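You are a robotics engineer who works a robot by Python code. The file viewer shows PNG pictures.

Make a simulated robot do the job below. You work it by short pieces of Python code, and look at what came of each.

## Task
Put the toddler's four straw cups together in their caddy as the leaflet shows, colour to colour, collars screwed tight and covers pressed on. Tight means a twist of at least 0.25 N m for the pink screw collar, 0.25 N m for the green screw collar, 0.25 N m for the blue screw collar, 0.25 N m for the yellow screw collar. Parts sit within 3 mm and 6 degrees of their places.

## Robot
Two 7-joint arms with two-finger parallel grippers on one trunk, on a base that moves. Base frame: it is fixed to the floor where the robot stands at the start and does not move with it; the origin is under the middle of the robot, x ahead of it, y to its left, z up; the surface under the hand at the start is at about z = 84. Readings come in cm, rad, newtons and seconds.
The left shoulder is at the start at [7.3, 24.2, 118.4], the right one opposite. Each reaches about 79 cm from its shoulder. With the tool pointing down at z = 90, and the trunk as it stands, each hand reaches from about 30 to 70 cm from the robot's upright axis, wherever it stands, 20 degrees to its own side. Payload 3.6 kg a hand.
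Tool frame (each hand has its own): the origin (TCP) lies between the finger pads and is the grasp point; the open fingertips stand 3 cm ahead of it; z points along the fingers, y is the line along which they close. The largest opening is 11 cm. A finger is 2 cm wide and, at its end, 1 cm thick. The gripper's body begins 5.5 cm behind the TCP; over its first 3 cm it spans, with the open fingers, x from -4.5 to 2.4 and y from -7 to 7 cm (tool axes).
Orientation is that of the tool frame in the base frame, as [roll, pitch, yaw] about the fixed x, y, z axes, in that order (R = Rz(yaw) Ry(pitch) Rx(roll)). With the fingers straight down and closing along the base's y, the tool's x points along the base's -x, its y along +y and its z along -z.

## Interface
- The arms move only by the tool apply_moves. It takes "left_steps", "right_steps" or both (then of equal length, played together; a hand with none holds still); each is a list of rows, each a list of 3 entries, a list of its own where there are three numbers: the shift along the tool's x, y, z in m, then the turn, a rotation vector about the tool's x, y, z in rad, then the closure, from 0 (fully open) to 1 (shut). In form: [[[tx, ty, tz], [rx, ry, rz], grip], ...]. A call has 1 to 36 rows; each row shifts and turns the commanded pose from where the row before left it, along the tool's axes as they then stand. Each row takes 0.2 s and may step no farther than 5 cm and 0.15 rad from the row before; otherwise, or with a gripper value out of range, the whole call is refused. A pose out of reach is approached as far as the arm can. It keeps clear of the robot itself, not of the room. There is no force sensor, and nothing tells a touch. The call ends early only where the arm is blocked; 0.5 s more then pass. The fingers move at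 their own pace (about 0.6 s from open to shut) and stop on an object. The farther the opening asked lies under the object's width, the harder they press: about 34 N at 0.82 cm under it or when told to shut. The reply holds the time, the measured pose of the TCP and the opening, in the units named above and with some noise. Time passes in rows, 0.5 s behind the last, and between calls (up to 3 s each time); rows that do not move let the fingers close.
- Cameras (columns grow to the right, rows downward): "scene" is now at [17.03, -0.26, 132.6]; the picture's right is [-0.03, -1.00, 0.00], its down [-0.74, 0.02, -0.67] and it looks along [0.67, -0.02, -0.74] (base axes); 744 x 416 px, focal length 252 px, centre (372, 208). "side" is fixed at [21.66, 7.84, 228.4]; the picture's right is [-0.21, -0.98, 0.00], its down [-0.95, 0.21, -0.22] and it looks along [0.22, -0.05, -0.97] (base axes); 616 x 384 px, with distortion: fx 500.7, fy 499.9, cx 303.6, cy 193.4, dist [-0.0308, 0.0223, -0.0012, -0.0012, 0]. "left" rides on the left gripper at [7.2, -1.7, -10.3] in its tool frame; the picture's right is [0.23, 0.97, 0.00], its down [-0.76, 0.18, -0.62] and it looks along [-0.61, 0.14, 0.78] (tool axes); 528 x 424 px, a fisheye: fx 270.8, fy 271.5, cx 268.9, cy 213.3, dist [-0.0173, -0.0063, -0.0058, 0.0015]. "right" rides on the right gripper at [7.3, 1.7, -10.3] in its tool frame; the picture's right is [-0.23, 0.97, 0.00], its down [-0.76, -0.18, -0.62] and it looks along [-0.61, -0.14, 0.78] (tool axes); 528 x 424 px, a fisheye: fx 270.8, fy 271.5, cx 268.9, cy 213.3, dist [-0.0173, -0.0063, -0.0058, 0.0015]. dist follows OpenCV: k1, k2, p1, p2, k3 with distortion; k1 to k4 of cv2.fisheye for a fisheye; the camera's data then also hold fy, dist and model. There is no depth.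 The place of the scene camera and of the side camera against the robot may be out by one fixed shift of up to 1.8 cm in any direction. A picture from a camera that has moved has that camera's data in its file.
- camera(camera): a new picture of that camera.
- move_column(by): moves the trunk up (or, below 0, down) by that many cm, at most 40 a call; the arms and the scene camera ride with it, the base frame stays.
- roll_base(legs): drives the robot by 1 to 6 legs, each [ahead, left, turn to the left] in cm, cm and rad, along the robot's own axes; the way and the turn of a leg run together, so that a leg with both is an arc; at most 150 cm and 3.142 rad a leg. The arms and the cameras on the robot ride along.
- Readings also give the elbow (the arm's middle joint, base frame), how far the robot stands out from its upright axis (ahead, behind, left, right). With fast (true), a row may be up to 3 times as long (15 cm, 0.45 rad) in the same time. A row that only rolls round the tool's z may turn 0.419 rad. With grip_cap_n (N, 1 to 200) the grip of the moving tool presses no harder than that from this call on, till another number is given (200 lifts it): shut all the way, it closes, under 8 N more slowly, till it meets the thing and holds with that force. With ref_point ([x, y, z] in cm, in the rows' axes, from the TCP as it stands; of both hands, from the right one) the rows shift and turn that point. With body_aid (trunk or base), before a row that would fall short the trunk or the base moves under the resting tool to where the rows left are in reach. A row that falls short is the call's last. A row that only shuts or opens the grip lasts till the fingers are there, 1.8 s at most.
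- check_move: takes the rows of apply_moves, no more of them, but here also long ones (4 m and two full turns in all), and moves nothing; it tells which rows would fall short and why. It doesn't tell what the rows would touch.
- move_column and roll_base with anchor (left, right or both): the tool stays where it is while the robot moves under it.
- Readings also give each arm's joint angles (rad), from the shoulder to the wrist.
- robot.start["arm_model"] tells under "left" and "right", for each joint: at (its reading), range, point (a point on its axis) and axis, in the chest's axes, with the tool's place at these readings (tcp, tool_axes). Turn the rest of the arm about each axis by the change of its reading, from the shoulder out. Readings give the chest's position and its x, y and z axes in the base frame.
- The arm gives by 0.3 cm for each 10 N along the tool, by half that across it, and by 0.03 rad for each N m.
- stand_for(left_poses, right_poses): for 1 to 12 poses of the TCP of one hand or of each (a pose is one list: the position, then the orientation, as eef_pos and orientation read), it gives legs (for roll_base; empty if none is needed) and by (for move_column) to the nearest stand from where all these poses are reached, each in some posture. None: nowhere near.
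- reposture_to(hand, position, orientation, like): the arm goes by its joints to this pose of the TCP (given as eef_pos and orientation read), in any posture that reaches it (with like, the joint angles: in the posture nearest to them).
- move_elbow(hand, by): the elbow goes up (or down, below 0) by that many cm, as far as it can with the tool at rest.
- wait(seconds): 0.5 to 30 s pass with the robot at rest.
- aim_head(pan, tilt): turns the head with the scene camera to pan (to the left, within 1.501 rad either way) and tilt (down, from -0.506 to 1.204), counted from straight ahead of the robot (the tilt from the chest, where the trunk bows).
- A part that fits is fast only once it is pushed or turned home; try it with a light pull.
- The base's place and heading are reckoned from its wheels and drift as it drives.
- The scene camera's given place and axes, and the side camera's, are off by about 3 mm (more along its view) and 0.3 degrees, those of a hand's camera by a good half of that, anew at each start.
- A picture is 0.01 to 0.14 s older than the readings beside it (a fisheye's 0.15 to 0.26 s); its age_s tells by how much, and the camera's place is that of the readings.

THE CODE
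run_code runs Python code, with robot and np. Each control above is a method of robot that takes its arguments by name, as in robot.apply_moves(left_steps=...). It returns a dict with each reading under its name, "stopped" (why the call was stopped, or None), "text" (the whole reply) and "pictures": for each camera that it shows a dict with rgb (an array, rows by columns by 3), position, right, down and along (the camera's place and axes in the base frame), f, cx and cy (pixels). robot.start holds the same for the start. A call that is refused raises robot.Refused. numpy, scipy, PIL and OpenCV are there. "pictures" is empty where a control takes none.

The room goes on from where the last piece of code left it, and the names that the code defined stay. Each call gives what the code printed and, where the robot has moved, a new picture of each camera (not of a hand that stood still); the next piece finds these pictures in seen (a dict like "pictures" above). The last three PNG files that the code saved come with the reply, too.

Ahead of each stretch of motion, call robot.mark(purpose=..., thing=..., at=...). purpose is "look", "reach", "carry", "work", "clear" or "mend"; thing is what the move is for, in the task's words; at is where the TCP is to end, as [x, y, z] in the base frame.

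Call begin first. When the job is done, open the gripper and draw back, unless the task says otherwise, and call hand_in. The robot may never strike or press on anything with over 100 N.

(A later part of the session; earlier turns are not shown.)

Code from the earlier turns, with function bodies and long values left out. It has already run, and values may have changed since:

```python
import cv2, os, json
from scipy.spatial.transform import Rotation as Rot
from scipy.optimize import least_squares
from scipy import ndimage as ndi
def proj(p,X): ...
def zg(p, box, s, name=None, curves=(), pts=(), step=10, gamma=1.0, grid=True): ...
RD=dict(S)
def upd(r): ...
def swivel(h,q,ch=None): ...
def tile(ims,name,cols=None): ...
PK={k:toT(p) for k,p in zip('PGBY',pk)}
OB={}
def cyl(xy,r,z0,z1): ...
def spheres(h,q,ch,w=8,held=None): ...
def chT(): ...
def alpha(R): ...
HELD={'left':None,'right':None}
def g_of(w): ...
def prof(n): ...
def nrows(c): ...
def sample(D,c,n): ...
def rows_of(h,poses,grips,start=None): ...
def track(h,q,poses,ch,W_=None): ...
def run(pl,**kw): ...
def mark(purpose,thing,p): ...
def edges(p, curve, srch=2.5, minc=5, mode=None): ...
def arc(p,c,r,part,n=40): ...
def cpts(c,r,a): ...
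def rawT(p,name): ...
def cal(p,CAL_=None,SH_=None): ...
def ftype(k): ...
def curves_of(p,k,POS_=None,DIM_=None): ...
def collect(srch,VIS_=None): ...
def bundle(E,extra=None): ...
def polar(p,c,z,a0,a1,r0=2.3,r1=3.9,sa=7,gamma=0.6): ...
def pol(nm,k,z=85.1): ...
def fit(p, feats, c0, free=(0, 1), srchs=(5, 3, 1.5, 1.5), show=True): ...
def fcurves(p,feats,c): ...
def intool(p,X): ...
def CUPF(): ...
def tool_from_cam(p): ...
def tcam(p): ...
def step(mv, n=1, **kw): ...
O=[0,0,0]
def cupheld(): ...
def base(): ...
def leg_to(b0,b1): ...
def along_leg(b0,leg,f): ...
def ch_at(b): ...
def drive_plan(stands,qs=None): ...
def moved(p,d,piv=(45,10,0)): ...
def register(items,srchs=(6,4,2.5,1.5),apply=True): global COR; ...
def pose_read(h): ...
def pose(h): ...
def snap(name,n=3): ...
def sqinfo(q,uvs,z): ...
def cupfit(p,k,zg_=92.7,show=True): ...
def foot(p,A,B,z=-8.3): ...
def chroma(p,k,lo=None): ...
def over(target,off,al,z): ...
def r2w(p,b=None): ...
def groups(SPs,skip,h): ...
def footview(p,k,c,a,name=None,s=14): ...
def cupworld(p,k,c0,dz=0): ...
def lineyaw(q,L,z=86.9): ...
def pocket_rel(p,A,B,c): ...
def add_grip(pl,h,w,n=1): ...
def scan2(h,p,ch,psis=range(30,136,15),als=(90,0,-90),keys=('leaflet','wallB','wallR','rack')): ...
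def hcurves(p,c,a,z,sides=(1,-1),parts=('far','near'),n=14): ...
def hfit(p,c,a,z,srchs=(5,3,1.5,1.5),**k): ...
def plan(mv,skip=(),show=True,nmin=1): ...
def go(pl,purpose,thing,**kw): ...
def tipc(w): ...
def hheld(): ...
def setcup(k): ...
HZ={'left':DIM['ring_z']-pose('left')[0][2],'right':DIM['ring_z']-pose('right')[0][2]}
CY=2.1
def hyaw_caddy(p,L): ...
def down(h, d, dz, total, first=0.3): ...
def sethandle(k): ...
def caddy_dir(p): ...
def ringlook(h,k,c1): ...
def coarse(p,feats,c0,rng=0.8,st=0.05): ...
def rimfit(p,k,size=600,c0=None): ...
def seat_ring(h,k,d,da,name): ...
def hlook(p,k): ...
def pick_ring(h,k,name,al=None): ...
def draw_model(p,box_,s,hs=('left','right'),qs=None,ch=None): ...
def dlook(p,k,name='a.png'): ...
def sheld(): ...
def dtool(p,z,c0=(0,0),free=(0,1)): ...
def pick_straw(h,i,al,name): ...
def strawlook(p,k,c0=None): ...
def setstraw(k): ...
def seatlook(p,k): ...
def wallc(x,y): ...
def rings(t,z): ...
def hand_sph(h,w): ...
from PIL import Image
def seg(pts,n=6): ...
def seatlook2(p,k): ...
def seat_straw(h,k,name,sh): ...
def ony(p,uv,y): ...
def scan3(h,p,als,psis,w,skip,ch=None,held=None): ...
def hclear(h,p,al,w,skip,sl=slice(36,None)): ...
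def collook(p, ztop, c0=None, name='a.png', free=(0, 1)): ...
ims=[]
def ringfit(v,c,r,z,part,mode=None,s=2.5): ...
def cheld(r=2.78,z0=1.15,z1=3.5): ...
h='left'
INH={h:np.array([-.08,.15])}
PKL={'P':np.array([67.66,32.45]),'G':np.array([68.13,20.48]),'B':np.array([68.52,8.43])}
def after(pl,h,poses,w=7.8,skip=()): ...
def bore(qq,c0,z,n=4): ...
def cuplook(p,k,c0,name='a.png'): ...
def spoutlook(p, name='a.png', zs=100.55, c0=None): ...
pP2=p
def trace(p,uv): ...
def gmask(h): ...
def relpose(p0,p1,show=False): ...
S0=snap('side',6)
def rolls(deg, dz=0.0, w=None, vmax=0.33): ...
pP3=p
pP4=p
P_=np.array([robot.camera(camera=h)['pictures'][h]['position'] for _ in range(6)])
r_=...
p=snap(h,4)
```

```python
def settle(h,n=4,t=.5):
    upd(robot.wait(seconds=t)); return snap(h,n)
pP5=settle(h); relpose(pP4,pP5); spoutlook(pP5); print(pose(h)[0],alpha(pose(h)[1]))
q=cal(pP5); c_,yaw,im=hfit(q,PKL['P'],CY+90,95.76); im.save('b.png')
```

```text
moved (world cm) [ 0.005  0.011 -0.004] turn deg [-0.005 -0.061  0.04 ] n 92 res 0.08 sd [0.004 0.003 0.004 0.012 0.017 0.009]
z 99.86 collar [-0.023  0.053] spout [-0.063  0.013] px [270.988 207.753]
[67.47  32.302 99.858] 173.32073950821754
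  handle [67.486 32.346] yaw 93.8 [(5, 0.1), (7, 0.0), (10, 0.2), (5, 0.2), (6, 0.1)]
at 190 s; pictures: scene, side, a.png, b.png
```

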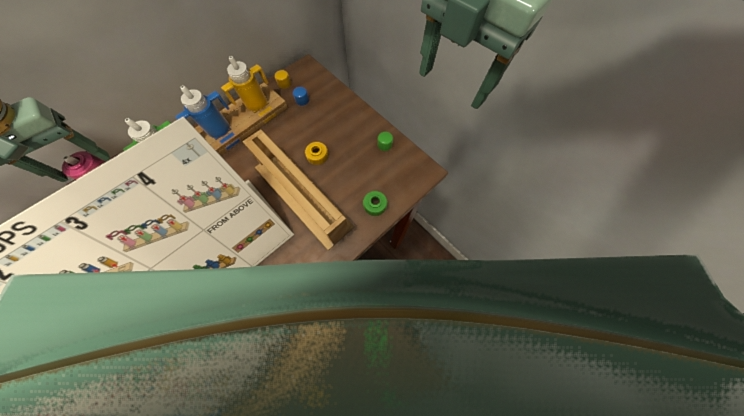

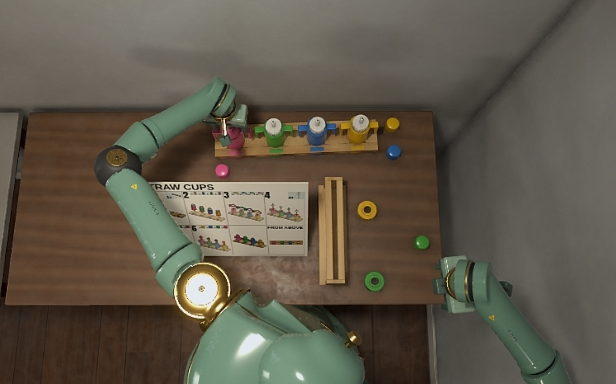

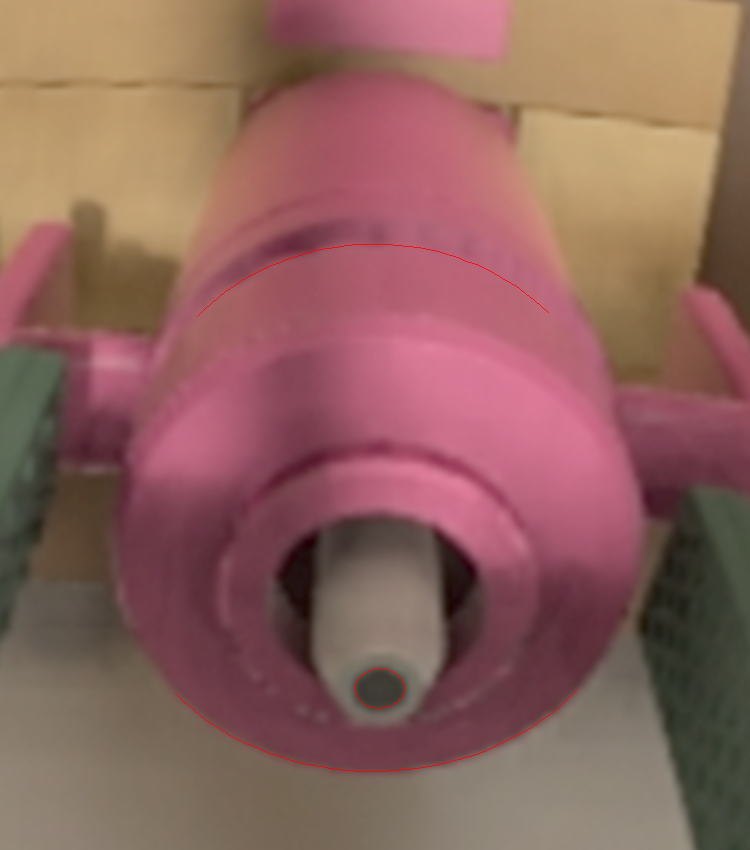

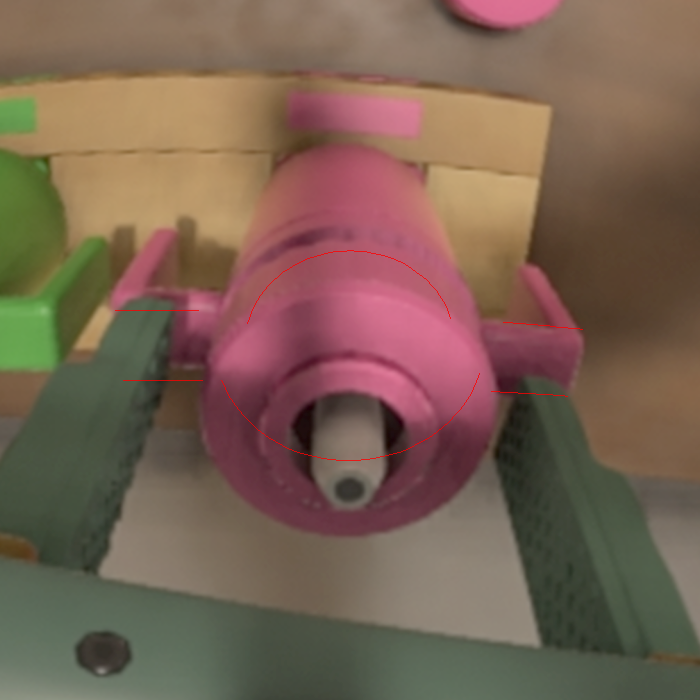

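```python
mark('work','pink screw collar',pose(h)[0])
back=rolls(-135); back[0]=([0,.11,0],back[0][1],None)
r=step({h:back+[(O,O,0)]})
pP6=snap(h,4); spoutlook(pP6,'b.png'); relpose(pP2,pP6)
r=step({h:rolls(135,.24)})
pP7=settle(h); spoutlook(pP7); relpose(pP5,pP7)
```

```text
left at [67.417 32.438 99.949] al -51.6 moved [-0.053  0.137  0.091] tilt [ 0.08 -0.11] w 5.41 q [1.347, 1.464, -1.63, 1.56, -2.019, 1.454, -0.489]
z 99.95 collar [0.117 0.185] spout [-0.123  0.045] px [269.976 207.437]
moved (world cm) [-0.01   0.15  -0.219] turn deg [-0.113  0.284  0.1  ] n 111 res 0.25 sd [0.01  0.012 0.018 0.058 0.038 0.038]
left at [67.462 32.454 99.729] al 173.0 moved [ 0.045  0.016 -0.22 ] tilt [ 0.54 -0.44] w 5.41 q [1.433, 1.457, -1.733, 1.56, -2.016, 1.438, -2.836]
z 99.74 collar [0.097 0.178] spout [0.017 0.138] px [268.651 207.425]
moved (world cm) [ 0.059  0.061 -0.123] turn deg [ 0.324 -0.252 -0.242] n 90 res 0.14 sd [0.01  0.007 0.009 0.029 0.042 0.022]
at 196 s; pictures: scene, left, side, b.png, a.png
```

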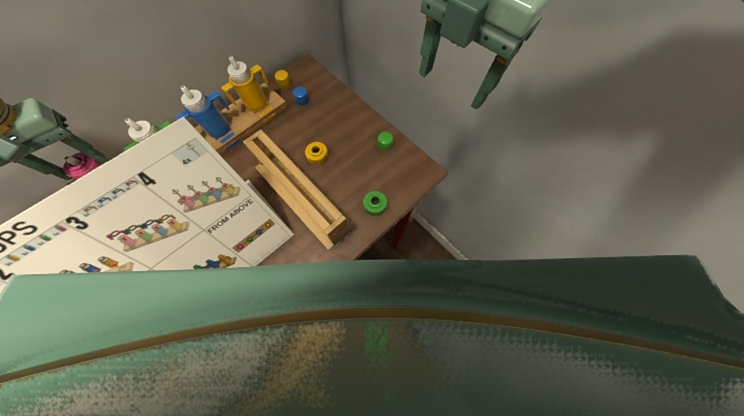

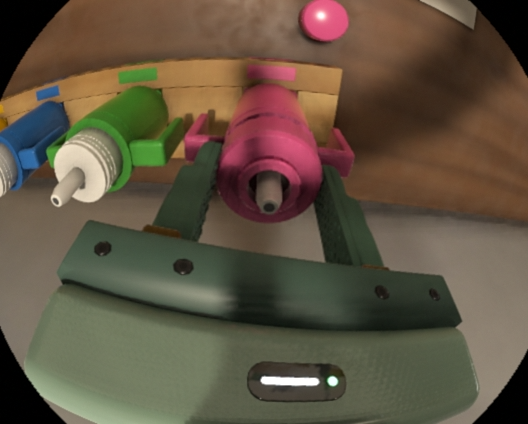

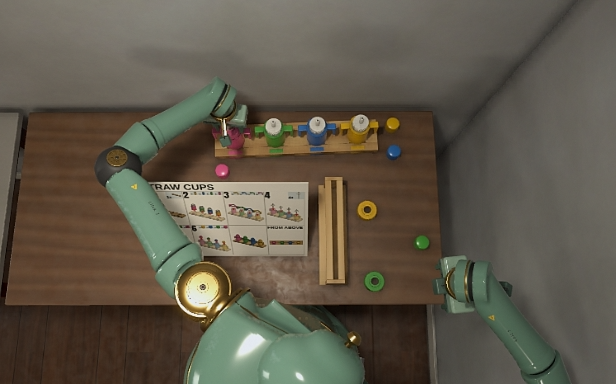

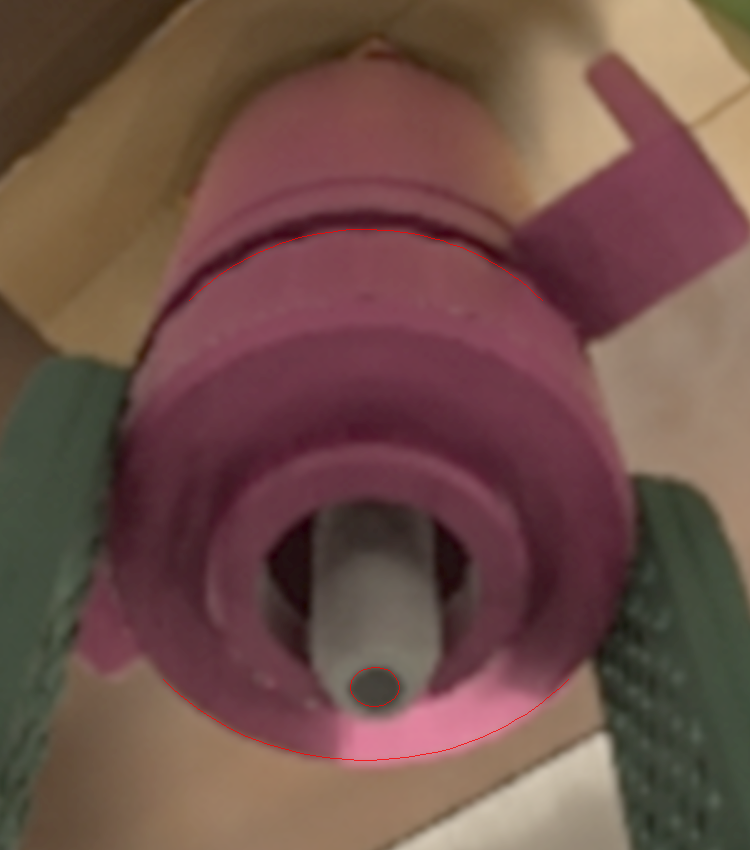

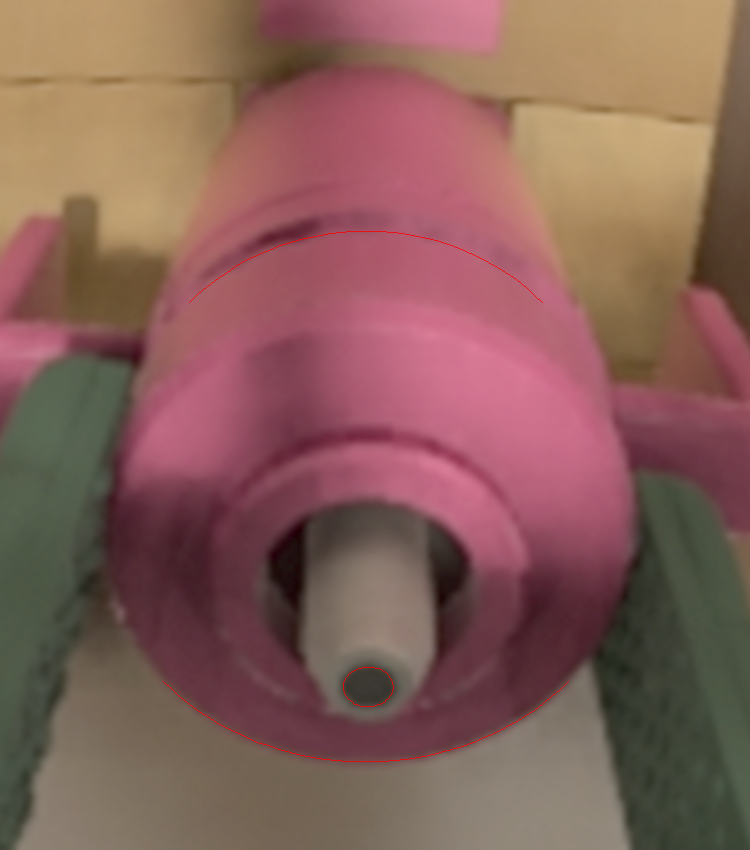

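```python
r=step({h:[([0,0,-.12],O,6.6)]})
pP8=snap(h,4); relpose(pP7,pP8); relpose(pP5,pP8); spoutlook(pP8)
```

```text
left at [67.456 32.446 99.735] al 173.0 moved [-0.009  0.005 -0.009] tilt [ 0.15 -0.12] w 6.6 q [1.433, 1.459, -1.731, 1.557, -2.005, 1.438, -2.845]
moved (world cm) [-0.019  0.037  0.037] turn deg [-0.285  0.372  0.053] n 89 res 0.11 sd [0.007 0.005 0.006 0.021 0.034 0.02 ]
moved (world cm) [ 0.039  0.099 -0.083] turn deg [ 0.032  0.098 -0.216] n 90 res 0.13 sd [0.008 0.007 0.008 0.025 0.036 0.023]
z 99.73 collar [0.034 0.138] spout [-0.046  0.098] px [269.211 208.811]
at 196 s; pictures: scene, left, side, a.png
```

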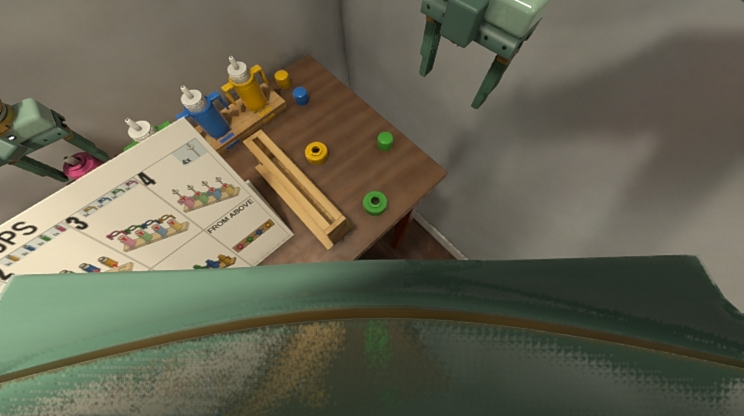

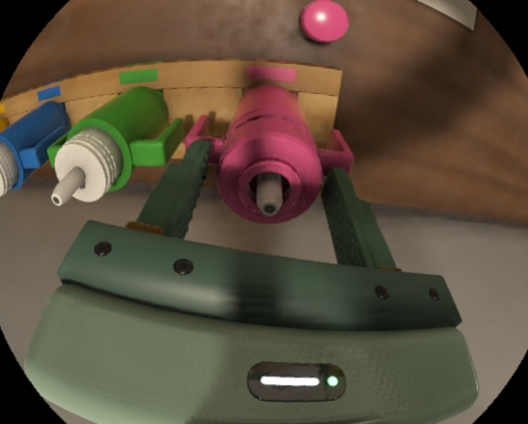

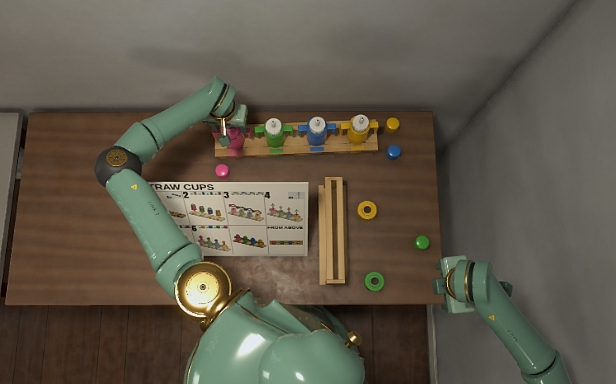

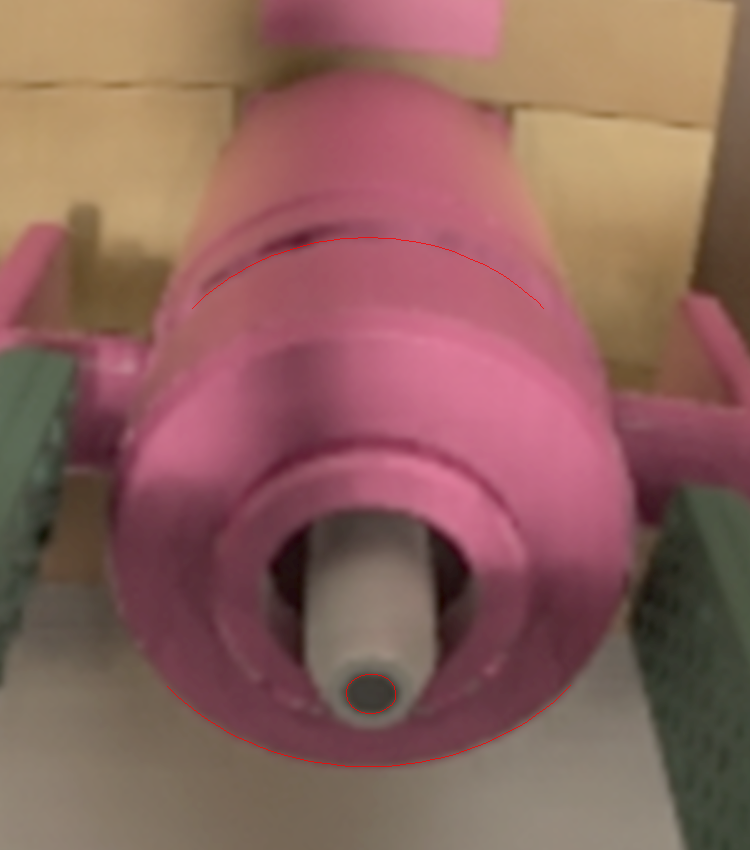

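```python
def relheight(p):
    cc,sp=spoutlook(p); qq=tcam(p); t=p['tool'][0]
    u=proj(qq,np.array([np.r_[sp,100.55-t[2]]]))[0]; zz=np.arange(-1,3,.01); U=proj(qq,np.c_[np.full(len(zz),cc[0]),np.full(len(zz),cc[1]),zz])
    hh=zz[np.abs(U[:,1]-u[1]).argmin()]-HZ[p['name']]; print('  spout over the shoulder %.2f'%hh); return hh
def cycle(h,name,deg=135,trim=(0,0),press=.1,follow=.15,back=None,**kw):
    mark('work',name,pose(h)[0]); b=rolls(-(back or deg)); b[0]=([trim[0],-trim[1],0],b[0][1],None)
    f=rolls(deg); f[0]=([0,0,press+follow/2],f[0][1],None); f[-1]=([0,0,follow/2],f[-1][1],None)
    step({h:b+[(O,O,0)]+f+[(O,O,None)]*2},**kw); a=snap(h,4)
    step({h:[([0,0,-press],O,6.6)]}); b=snap(h,4); x=relpose(a,b); print('  spring-back %.2f deg = %.2f Nm; press left %.2f cm'%(-x[5],-np.radians(x[5])/.03,press-x[2])); relheight(b); return a,b
for x in(pP2,pP5,pP8): relheight(x)
pP9,pP10=cycle(h,'pink screw collar'); relpose(pP8,pP10)
```

```text
z 100.14 collar [-0.002  0.17 ] spout [-0.262  0.05 ] px [269.147 207.195]
  spout over the shoulder 1.96
z 99.86 collar [-0.023  0.053] spout [-0.063  0.013] px [270.988 207.753]
  spout over the shoulder 1.93
z 99.73 collar [0.034 0.138] spout [-0.046  0.098] px [269.211 208.811]
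  spout over the shoulder 2.11
left at [67.364 32.504 99.6  ] al 172.9 moved [-0.092  0.059 -0.135] tilt [ 0.09 -0.41] w 5.52 q [1.311, 1.457, -1.609, 1.552, -2.021, 1.435, -2.845]
left at [67.467 32.641 99.537] al 172.9 moved [ 0.103  0.136 -0.063] tilt [ 0.15 -0.32] w 6.64 q [1.311, 1.459, -1.609, 1.553, -2.021, 1.435, -2.847]
moved (world cm) [-0.041  0.042 -0.056] turn deg [ 0.063  0.046 -0.433] n 98 res 0.13 sd [0.011 0.007 0.008 0.029 0.041 0.026]
  spring-back 0.43 deg = 0.25 Nm; press left 0.16 cm
z 99.54 collar [0.002 0.22 ] spout [-0.058  0.2  ] px [266.896 211.38 ]
  spout over the shoulder 2.27
moved (world cm) [-0.011  0.092 -0.192] turn deg [-0.068 -0.287 -0.321] n 89 res 0.18 sd [0.014 0.011 0.012 0.04  0.06  0.031]
at 202 s; pictures: scene, side, a.png
```

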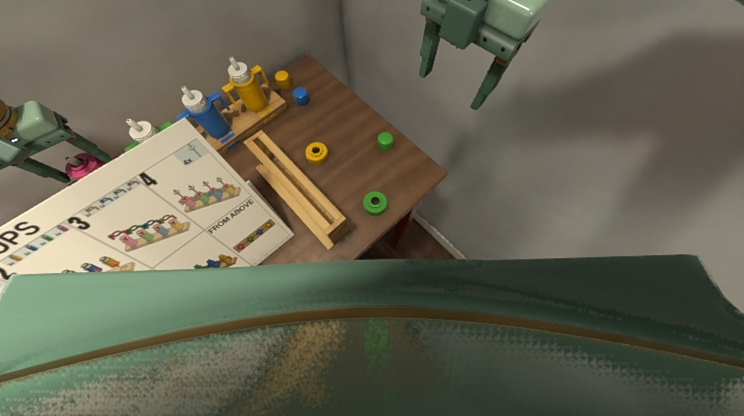

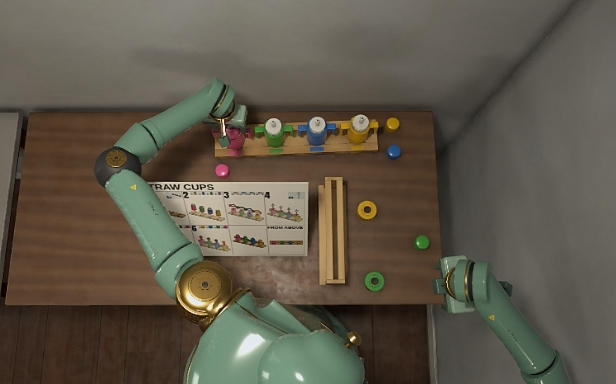

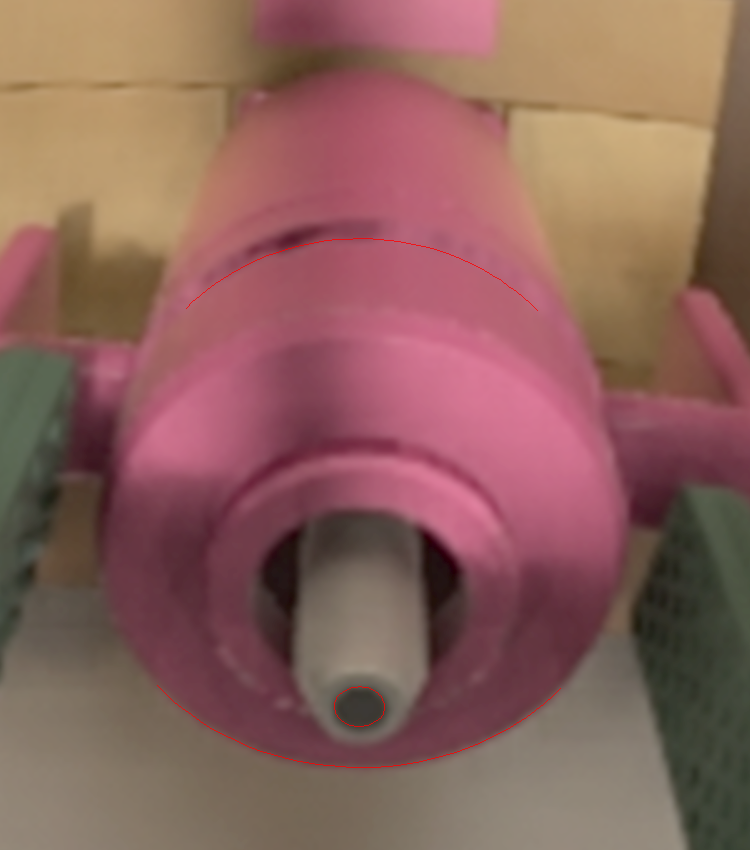

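```python
def sideshift(A,B,pts,win=9):
    a=cv2.GaussianBlur(A['rgb'].astype(np.float32).mean(2),(0,0),.7); b=cv2.GaussianBlur(B['rgb'].astype(np.float32).mean(2),(0,0),.7); b*=a.mean()/b.mean()
    P=np.array(pts,np.float32).reshape(-1,1,2); p2,st,_=cv2.calcOpticalFlowPyrLK(a.astype(np.uint8),np.clip(b,0,255).astype(np.uint8),P,None,winSize=(win,win),maxLevel=1,criteria=(3,50,.001))
    return ((p2-P).reshape(-1,2)/3.6).round(2)
S1=snap('side',6); CPTS=[(378,150),(377,121),(361,122),(317,124),(274,126),(216,156),(392,124)]
print('caddy points moved (cm)',sideshift(S0,S1,CPTS).tolist())
print(groups([spheres(h,RD[h+'_joint angles'],chT(),6.6)],(),h),np.degrees(swivel(h,RD[h+'_joint angles'],chT())))
def unroll(p,c=None,z=None):
    # the collar's wall and boss, unrolled about its axis
    h=p['name']; qq=tcam(p); cc=spoutlook(p,None)[0] if c is None else c; a=np.radians(np.arange(-180,180,.5)); g=p['rgb'].astype(np.float32).mean(2); rows=[]
    for r,z in [(2.72,HZ[h]-z) for z in np.arange(2.6,0,-.08)]+[(r,HZ[h]+.45) for r in np.arange(1.9,1.2,-.03)]:
        U=proj(qq,np.c_[cc[0]+r*np.cos(a),cc[1]+r*np.sin(a),np.full(len(a),z)]); rows.append(ndi.map_coordinates(g,[U[:,1],U[:,0]],order=3))
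    I=np.array(rows); I=I-ndi.gaussian_filter1d(I,14,axis=1,mode='wrap'); return I
ims=[Image.fromarray(np.clip(128+unroll(x)*18,0,255).astype(np.uint8)).resize((1440,57*3)).convert('RGB') for x in(pP2,pP3,pP6,pP7,pP9)]
tile(ims,'a.png',1)
```

```text
caddy points moved (cm) [[0.009999999776482582, 0.0], [0.009999999776482582, -0.009999999776482582], [0.019999999552965164, -0.019999999552965164], [0.0, -0.009999999776482582], [0.0, -0.019999999552965164], [-0.0, 0.019999999552965164], [0.0, 0.0]]
Traceback (most recent call last):
  File "code141", line 7, in <module>
    print(groups([spheres(h,RD[h+'_joint angles'],chT(),6.6)],(),h),np.degrees(swivel(h,RD[h+'_joint angles'],chT())))
          ~~~~~~^^^^^^^^^^^^^^^^^^^^^^^^^^^^^^^^^^^^^^^^^^^^^^^^^^^
  File "code37", line 11, in groups
    d=(sdf(o,Sp[m,:3])-Sp[m,3]).min()
ValueError: zero-size array to reduction operation minimum which has no identity
at 202 s; pictures: none, as the robot has not moved
```

```python
HELD[h]=None
def setcollar(k): OB['neck'+k]=cyl(PK[k],2.8,95.8,98.7); OB['spout'+k]=cyl(PK[k],.6,97,100.7)
setcollar('P')
print(groups([spheres(h,RD[h+'_joint angles'],chT(),6.6)],(),h),np.degrees(swivel(h,RD[h+'_joint angles'],chT())))
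def unroll(p,c=None,z=None):
    # the collar's wall and boss, unrolled about its axis
    h=p['name']; qq=tcam(p); cc=spoutlook(p,None)[0] if c is None else c; a=np.radians(np.arange(-180,180,.5)); g=p['rgb'].astype(np.float32).mean(2); rows=[]
    for r,z in [(2.72,HZ[h]-z) for z in np.arange(2.6,0,-.08)]+[(r,HZ[h]+.45) for r in np.arange(1.9,1.2,-.03)]:
        U=proj(qq,np.c_[cc[0]+r*np.cos(a),cc[1]+r*np.sin(a),np.full(len(a),z)]); rows.append(ndi.map_coordinates(g,[U[:,1],U[:,0]],order=3))
    I=np.array(rows); I=I-ndi.gaussian_filter1d(I,14,axis=1,mode='wrap'); return I
ims=[Image.fromarray(np.clip(128+unroll(x)*18,0,255).astype(np.uint8)).resize((1440,57*3)).convert('RGB') for x in(pP2,pP3,pP6,pP7,pP9)]
tile(ims,'a.png',1)
```

```text
upper:  | hand: spoutP 4.3@1 | finger: neckP 0.4@1, hP 0.9@1, cupP 1.1@1 76.03197979377529
z 100.14 collar [-0.002  0.17 ] spout [-0.262  0.05 ] px [269.147 207.195]
z 99.94 collar [0.    0.177] spout [-0.12   0.157] px [267.575 207.023]
z 99.95 collar [0.117 0.185] spout [-0.123  0.045] px [269.976 207.437]
z 99.74 collar [0.097 0.178] spout [0.017 0.138] px [268.651 207.425]
z 99.60 collar [0.165 0.183] spout [0.085 0.123] px [269.35  208.283]
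at 202 s; pictures: a.png
```

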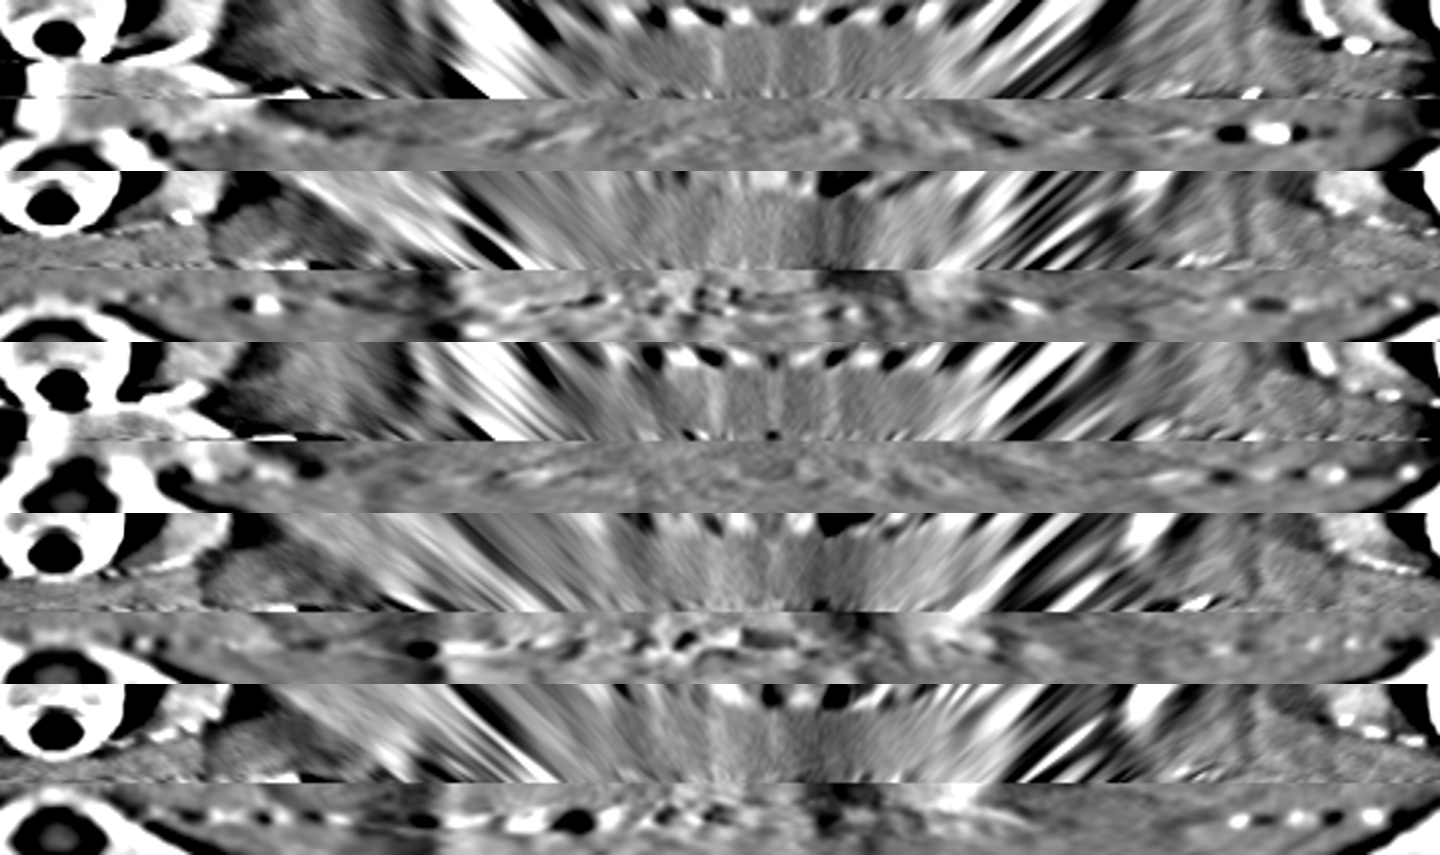

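```python
def warp_to(p0,p1):
    # p0's picture as seen from p1's place, by the room model
    a,b=cal(p0),cal(p1); yy,xx=np.mgrid[0:424:4,0:528:4]; uv=np.c_[xx.ravel(),yy.ravel()].astype(float); X,_=trace(b,uv)
    U=proj(a,X).reshape(106,132,2).astype(np.float32); yy,xx=np.mgrid[0:424,0:528]
    M=np.stack([ndi.map_coordinates(U[...,j],[yy/4,xx/4],order=1,mode='nearest') for j in(0,1)],-1).astype(np.float32)
    return cv2.remap(p0['rgb'],M[...,0],M[...,1],cv2.INTER_CUBIC),cv2.remap(gmask(p0['name']),M[...,0],M[...,1],cv2.INTER_NEAREST)
def relbig(p0,p1):
    # as relpose, for turns of tens of degrees
    w,m=warp_to(p0,p1); q=dict(p1); q.pop('fl',None); q['rgb']=w; g0=globals()['gmask']; mm=cv2.erode(np.minimum(m,g0(p0['name'])),np.ones((11,11),np.uint8))
    globals()['gmask']=lambda h: mm
    try: x=relpose(q,p1)
    finally: globals()['gmask']=g0
    da=(alpha(p1['tool'][1])-alpha(p0['tool'][1])+180)%360-180+x[5]; print('  turned %.2f'%da); return da
def ribphase(p):
    I=unroll(p); s=I[8:28,290:431].mean(0); a=np.arange(-35,35.1,.5); z=(s*np.hanning(141)*np.exp(-2j*np.pi*a/15)).sum(); s2=I[2:8,290:431].mean(0); z2=(s2*np.hanning(141)*np.exp(-2j*np.pi*a/15)).sum()
    print('  ribs: wall %.1f (%.0f) edge %.1f (%.0f)'%(-np.angle(z)*15/2/np.pi,abs(z),-np.angle(z2)*15/2/np.pi,abs(z2)))
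for x in(pP2,pP3,pP6,pP7,pP9): ribphase(x)
mark('work','pink screw collar',pose(h)[0]); b=rolls(-135); b[0]=([0,-.04,0],b[0][1],None)
r=step({h:b+[(O,O,0)]},grip_cap_n=10); T=[snap(h,4)]; ribphase(T[0])
def inch(h,deg,dz=0):
    step({h:rolls(deg,dz)}); p=settle(h); da=relbig(T[-1],p); T.append(p); ribphase(p); print('  lag +%.2f'%(deg+da),'caddy',np.abs(sideshift(S0,snap('side',3),CPTS)).max(1)); return p
p=inch(h,15,.14)
```

```text
z 100.14 collar [-0.002  0.17 ] spout [-0.262  0.05 ] px [269.147 207.195]
  ribs: wall -2.9 (13) edge 5.6 (242)
z 99.94 collar [0.    0.177] spout [-0.12   0.157] px [267.575 207.023]
  ribs: wall 1.9 (20) edge 6.3 (6)
z 99.95 collar [0.117 0.185] spout [-0.123  0.045] px [269.976 207.437]
  ribs: wall -2.9 (14) edge 5.4 (246)
z 99.74 collar [0.097 0.178] spout [0.017 0.138] px [268.651 207.425]
  ribs: wall 0.9 (25) edge 4.8 (132)
z 99.60 collar [0.165 0.183] spout [0.085 0.123] px [269.35  208.283]
  ribs: wall 0.5 (28) edge 3.5 (103)
left at [67.406 32.414 99.625] al -51.6 moved [-0.06  -0.226  0.088] tilt [ 0.23 -0.32] w 5.43 q [1.166, 1.454, -1.445, 1.553, -2.049, 1.463, -0.489]
z 99.62 collar [ 0.58  -0.214] spout [ 0.44  -0.494] px [285.075 204.123]
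  ribs: wall 5.3 (39) edge 4.4 (79)
left at [67.454 32.428 99.586] al -67.1 moved [ 0.048  0.014 -0.039] tilt [ 0.22 -0.35] w 5.42 q [1.164, 1.454, -1.443, 1.552, -2.049, 1.463, -0.759]
moved (world cm) [-0.087 -0.029 -0.021] turn deg [0.229 0.076 0.074] n 113 res 1.10 sd [0.065 0.09  0.141 0.429 0.294 0.239]
  turned -15.35
z 99.58 collar [0.154 0.191] spout [0.034 0.051] px [270.693 209.698]
  ribs: wall -1.4 (12) edge 5.4 (236)
  lag +-0.35 caddy [0.01 0.02 0.01 0.02 0.03 0.02 0.  ]
at 207 s; pictures: scene, left, side
```

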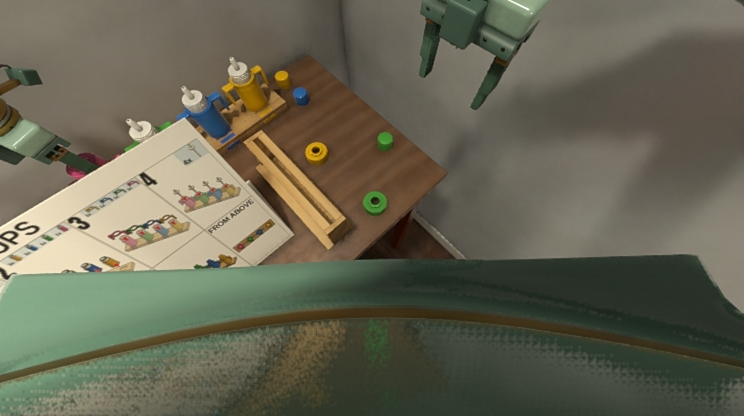

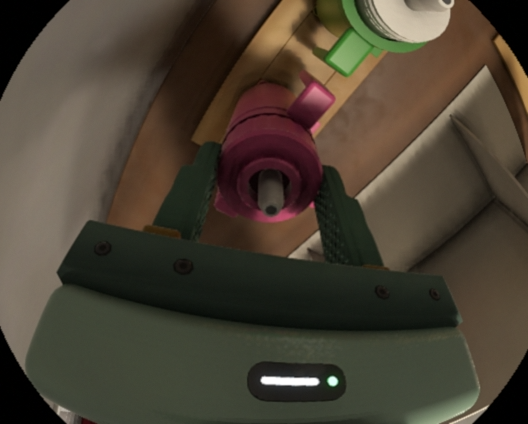

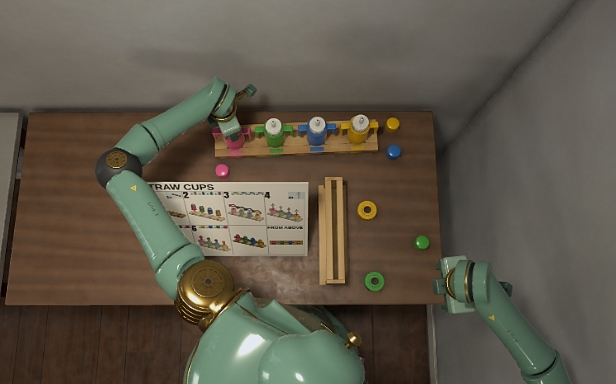

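```python
w,m=warp_to(T[0],T[1])
A=np.concatenate([T[0]['rgb'],w,(0.5*w+0.5*T[1]['rgb']).astype(np.uint8)],1); Image.fromarray(A).save('a.png')
tile([zg(tcam(x),(195,70,345,240),5,gamma=.65,grid=False) for x in T],'b.png',2)
```

```text
at 207 s; pictures: a.png, b.png
```

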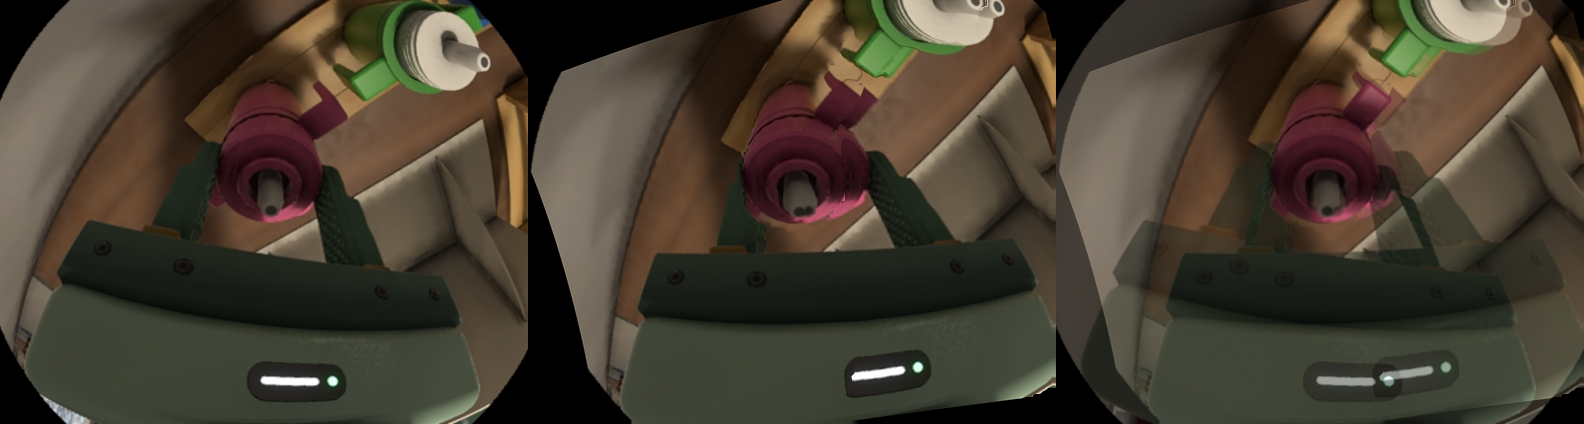

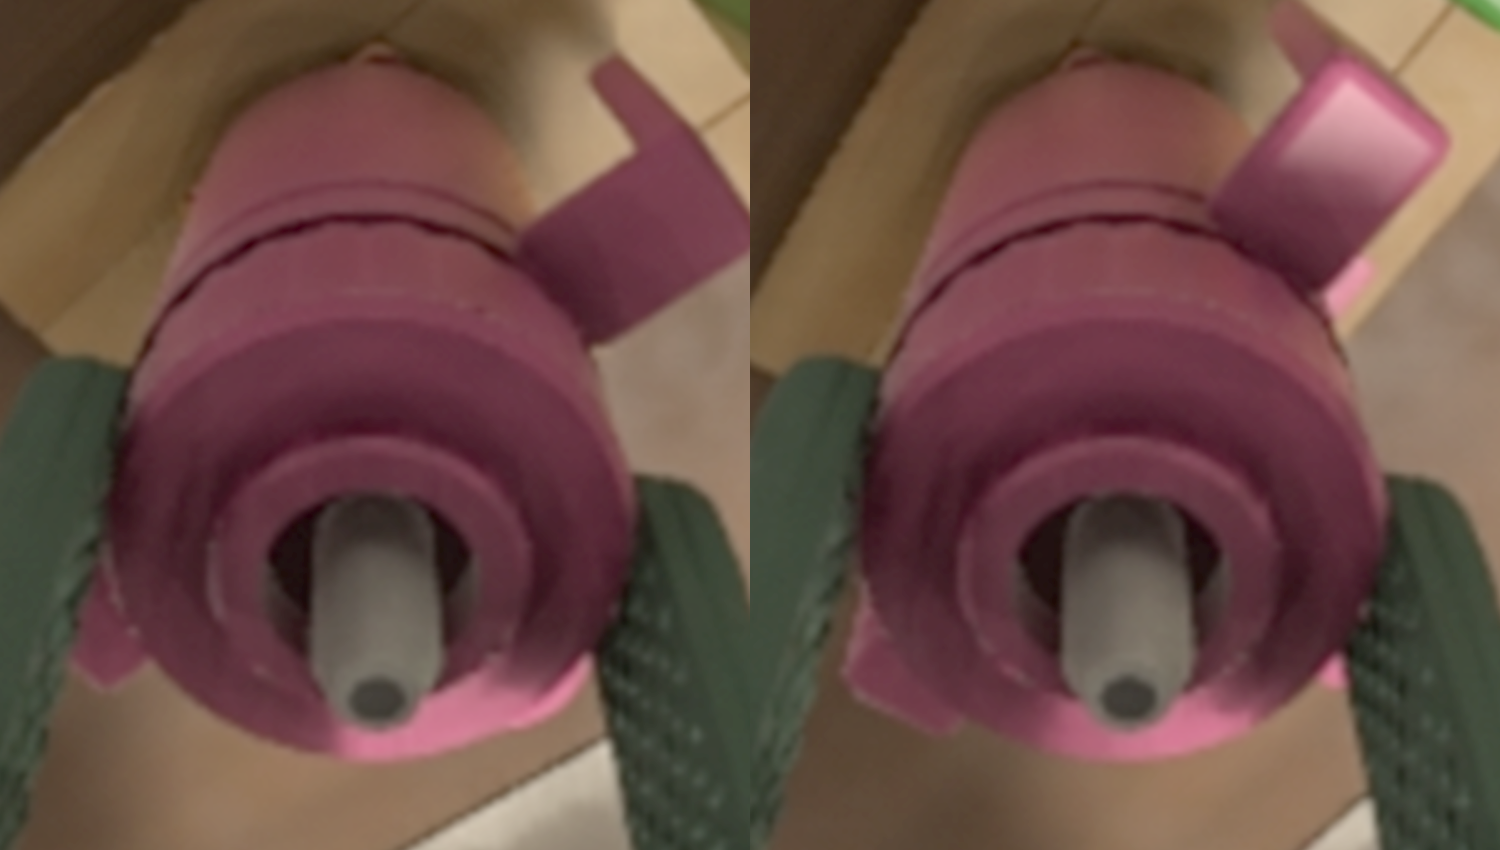

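```python
def prep(rgb):
    g=np.log(rgb.astype(np.float32).mean(2)+8); g=cv2.GaussianBlur(g,(0,0),.8)-cv2.GaussianBlur(g,(0,0),5); return np.clip(128+g*250,0,255).astype(np.uint8)
def relturn(p0,p1,show=None):
    h=p0['name']; a,b=cal(p0),cal(p1); t0,R0=p0['tool']; t1,R1=p1['tool']
    yy,xx=np.mgrid[0:424:4,0:528:4]; uv=np.c_[xx.ravel(),yy.ravel()].astype(float); X,_=trace(b,uv); U=proj(a,X).reshape(106,132,2); yy,xx=np.mgrid[0:424,0:528]
    up=lambda A: ndi.map_coordinates(A,[yy/4,xx/4],order=1,mode='nearest').astype(np.float32)
    M=[up(U[...,0]),up(U[...,1])]; Z=up(X[:,2].reshape(106,132))
    w=cv2.remap(p0['rgb'],M[0],M[1],cv2.INTER_CUBIC); m=np.minimum(cv2.remap(gmask(h),M[0],M[1],cv2.INTER_NEAREST),gmask(h)); m[Z>87.3]=0; m[Z<83]=0; m=cv2.erode(m,np.ones((11,11),np.uint8))
    g0,g1=prep(w),prep(p1['rgb']); pts=cv2.goodFeaturesToTrack(g1,200,.004,6,mask=m,blockSize=7).reshape(-1,1,2); lk=dict(winSize=(15,15),maxLevel=0,criteria=(3,50,.001))
    p2,st,_=cv2.calcOpticalFlowPyrLK(g1,g0,pts,None,**lk); pts=pts.reshape(-1,2); p2=p2.reshape(-1,2); ok=(st.ravel()>0)&(np.linalg.norm(p2-pts,axis=1)<4); pts,p2=pts[ok],p2[ok]
    # weight each match by its gradient directions (edges constrain only across themselves)
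    gx,gy=cv2.Sobel(g1,cv2.CV_32F,1,0),cv2.Sobel(g1,cv2.CV_32F,0,1); Wt=[]
    for u,v in pts.astype(int):
        G=np.c_[gx[v-7:v+8,u-7:u+8].ravel(),gy[v-7:v+8,u-7:u+8].ravel()]; ev,V=np.linalg.eigh(G.T@G/225); Wt.append((V*np.sqrt(ev/(ev+1500))).T)
    Wt=np.array(Wt); Xs,_=trace(b,p2.astype(float))
    def f(x):
        Rw=Rot.from_rotvec(np.radians(x[3:])).as_matrix(); r=proj(b,(Xs-t1-x[:3])@Rw+t1)-pts; return np.r_[np.einsum('nij,nj->ni',Wt,r).ravel(),x[:3]/.6,x[3:5]/1.5]
    so=least_squares(f,np.zeros(6),loss='cauchy',f_scale=.15); s=np.median(np.abs(so.fun)); sd=np.sqrt(np.diag(np.linalg.inv(so.jac.T@so.jac)))*s*1.5
    da=(alpha(R1)-alpha(R0)+180)%360-180+so.x[5]; print('  turned %.2f +-%.2f'%(da,sd[5]),'shift',(t1-t0+so.x[:3]).round(2),'n',len(pts),'res %.2f'%s)
    if show:
        im=p1['rgb'].copy()
        for u,v in pts.astype(int): cv2.circle(im,(int(u),int(v)),2,(255,255,0),1)
        Image.fromarray(im).save(show)
    return da
relturn(T[0],T[1],'a.png'); relturn(pP9,pP10); relturn(pP7,pP8); relturn(pP6,T[0]); relturn(pP6,T[1]); relturn(pP2,pP6)
```

```text
turned -15.30 +-0.05 shift [-0.1   0.06 -0.07] n 54 res 0.14
  turned -0.45 +-0.01 shift [-0.03  0.05 -0.08] n 58 res 0.05
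  turned 0.03 +-0.02 shift [-0.02  0.04  0.04] n 50 res 0.07
  turned -0.04 +-0.03 shift [-0.02 -0.01 -0.26] n 80 res 0.12
  turned -15.43 +-0.09 shift [-0.07 -0.04 -0.39] n 50 res 0.19
  turned 0.12 +-0.03 shift [ 0.    0.12 -0.23] n 70 res 0.12
at 207 s; pictures: a.png
```

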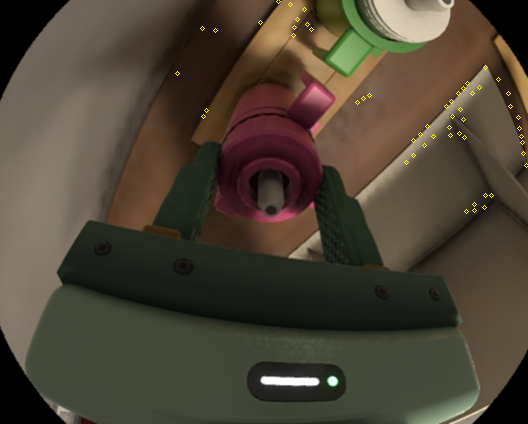

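```python
def colfit(p,c0=None):
    h=p['name']; qq=tcam(p); F=[(1.03,HZ[h]+.5,(-35,35)),(2.65,HZ[h],(140,220)),(2.69,HZ[h]-2.25,(-45,45))]
    return fit(qq,F,coarse(qq,F,INH[h] if c0 is None else c0,rng=.3),srchs=(1.5,1.5),show=False)[:2]
def ribphase(p):
    c=colfit(p); I=unroll(p,c); s=I[8:28,290:431].mean(0); a=np.arange(-35,35.1,.5); z=(s*np.hanning(141)*np.exp(-2j*np.pi*a/15)).sum(); s2=I[2:8,290:431].mean(0); z2=(s2*np.hanning(141)*np.exp(-2j*np.pi*a/15)).sum()
    print('  collar',c.round(2),'ribs: wall %.1f (%.0f) edge %.1f (%.0f)'%(-np.angle(z)*15/2/np.pi,abs(z),-np.angle(z2)*15/2/np.pi,abs(z2)),'w',p['w']); return -np.angle(z2)*15/2/np.pi
def inch(h,deg,dz=0,**kw):
    step({h:rolls(deg,dz)},**kw); p=settle(h); da=relturn(T[-1],p); T.append(p); ph=ribphase(p); cm=np.abs(sideshift(S0,snap('side',3),CPTS)).max(1); print('  lag %+.2f'%(deg+da),'caddy',cm); return ph,cm.max(),deg+da
INH[h]=np.array([.1,.17]); ph0=ribphase(T[0]); ph0=ribphase(T[1]); mark('work','pink screw collar',pose(h)[0]); done=15
for i in range(3):
    ph,cm,lag=inch(h,25,.03,grip_cap_n=7); done+=25
    if abs((ph-ph0+7.5)%15-7.5)>1.5 or cm>.12 or lag>.5: break
print(done); relheight(T[-1])
```

```text
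collar [0.16 0.15] ribs: wall -1.8 (21) edge 6.1 (246) w 5.43
  collar [0.16 0.16] ribs: wall -0.3 (10) edge 6.0 (237) w 5.42
left at [67.451 32.384 99.632] al -91.9 moved [-0.005 -0.045  0.048] tilt [ 0.37 -0.21] w 5.42 q [1.164, 1.45, -1.443, 1.55, -2.051, 1.466, -1.194]
  turned -24.99 +-0.08 shift [-0.01  0.03 -0.05] n 84 res 0.16
  collar [0.15 0.18] ribs: wall 1.5 (61) edge 5.3 (115) w 5.42
  lag +0.01 caddy [0.01 0.02 0.03 0.01 0.01 0.02 0.  ]
left at [67.516 32.347 99.57 ] al -116.9 moved [ 0.05  -0.055 -0.061] tilt [ 0.2  -0.04] w 5.42 q [1.164, 1.45, -1.443, 1.545, -2.046, 1.466, -1.635]
  turned -25.01 +-0.04 shift [ 0.01 -0.03 -0.09] n 112 res 0.08
  collar [0.15 0.17] ribs: wall 1.5 (63) edge 1.3 (136) w 5.42
  lag -0.01 caddy [ 0.01  0.01  0.02  0.01 15.34  0.02  0.  ]
65
z 99.57 collar [0.159 0.171] spout [0.099 0.071] px [270.589 208.686]
  spout over the shoulder 2.27
at 210 s; pictures: scene, left, side, a.png
```

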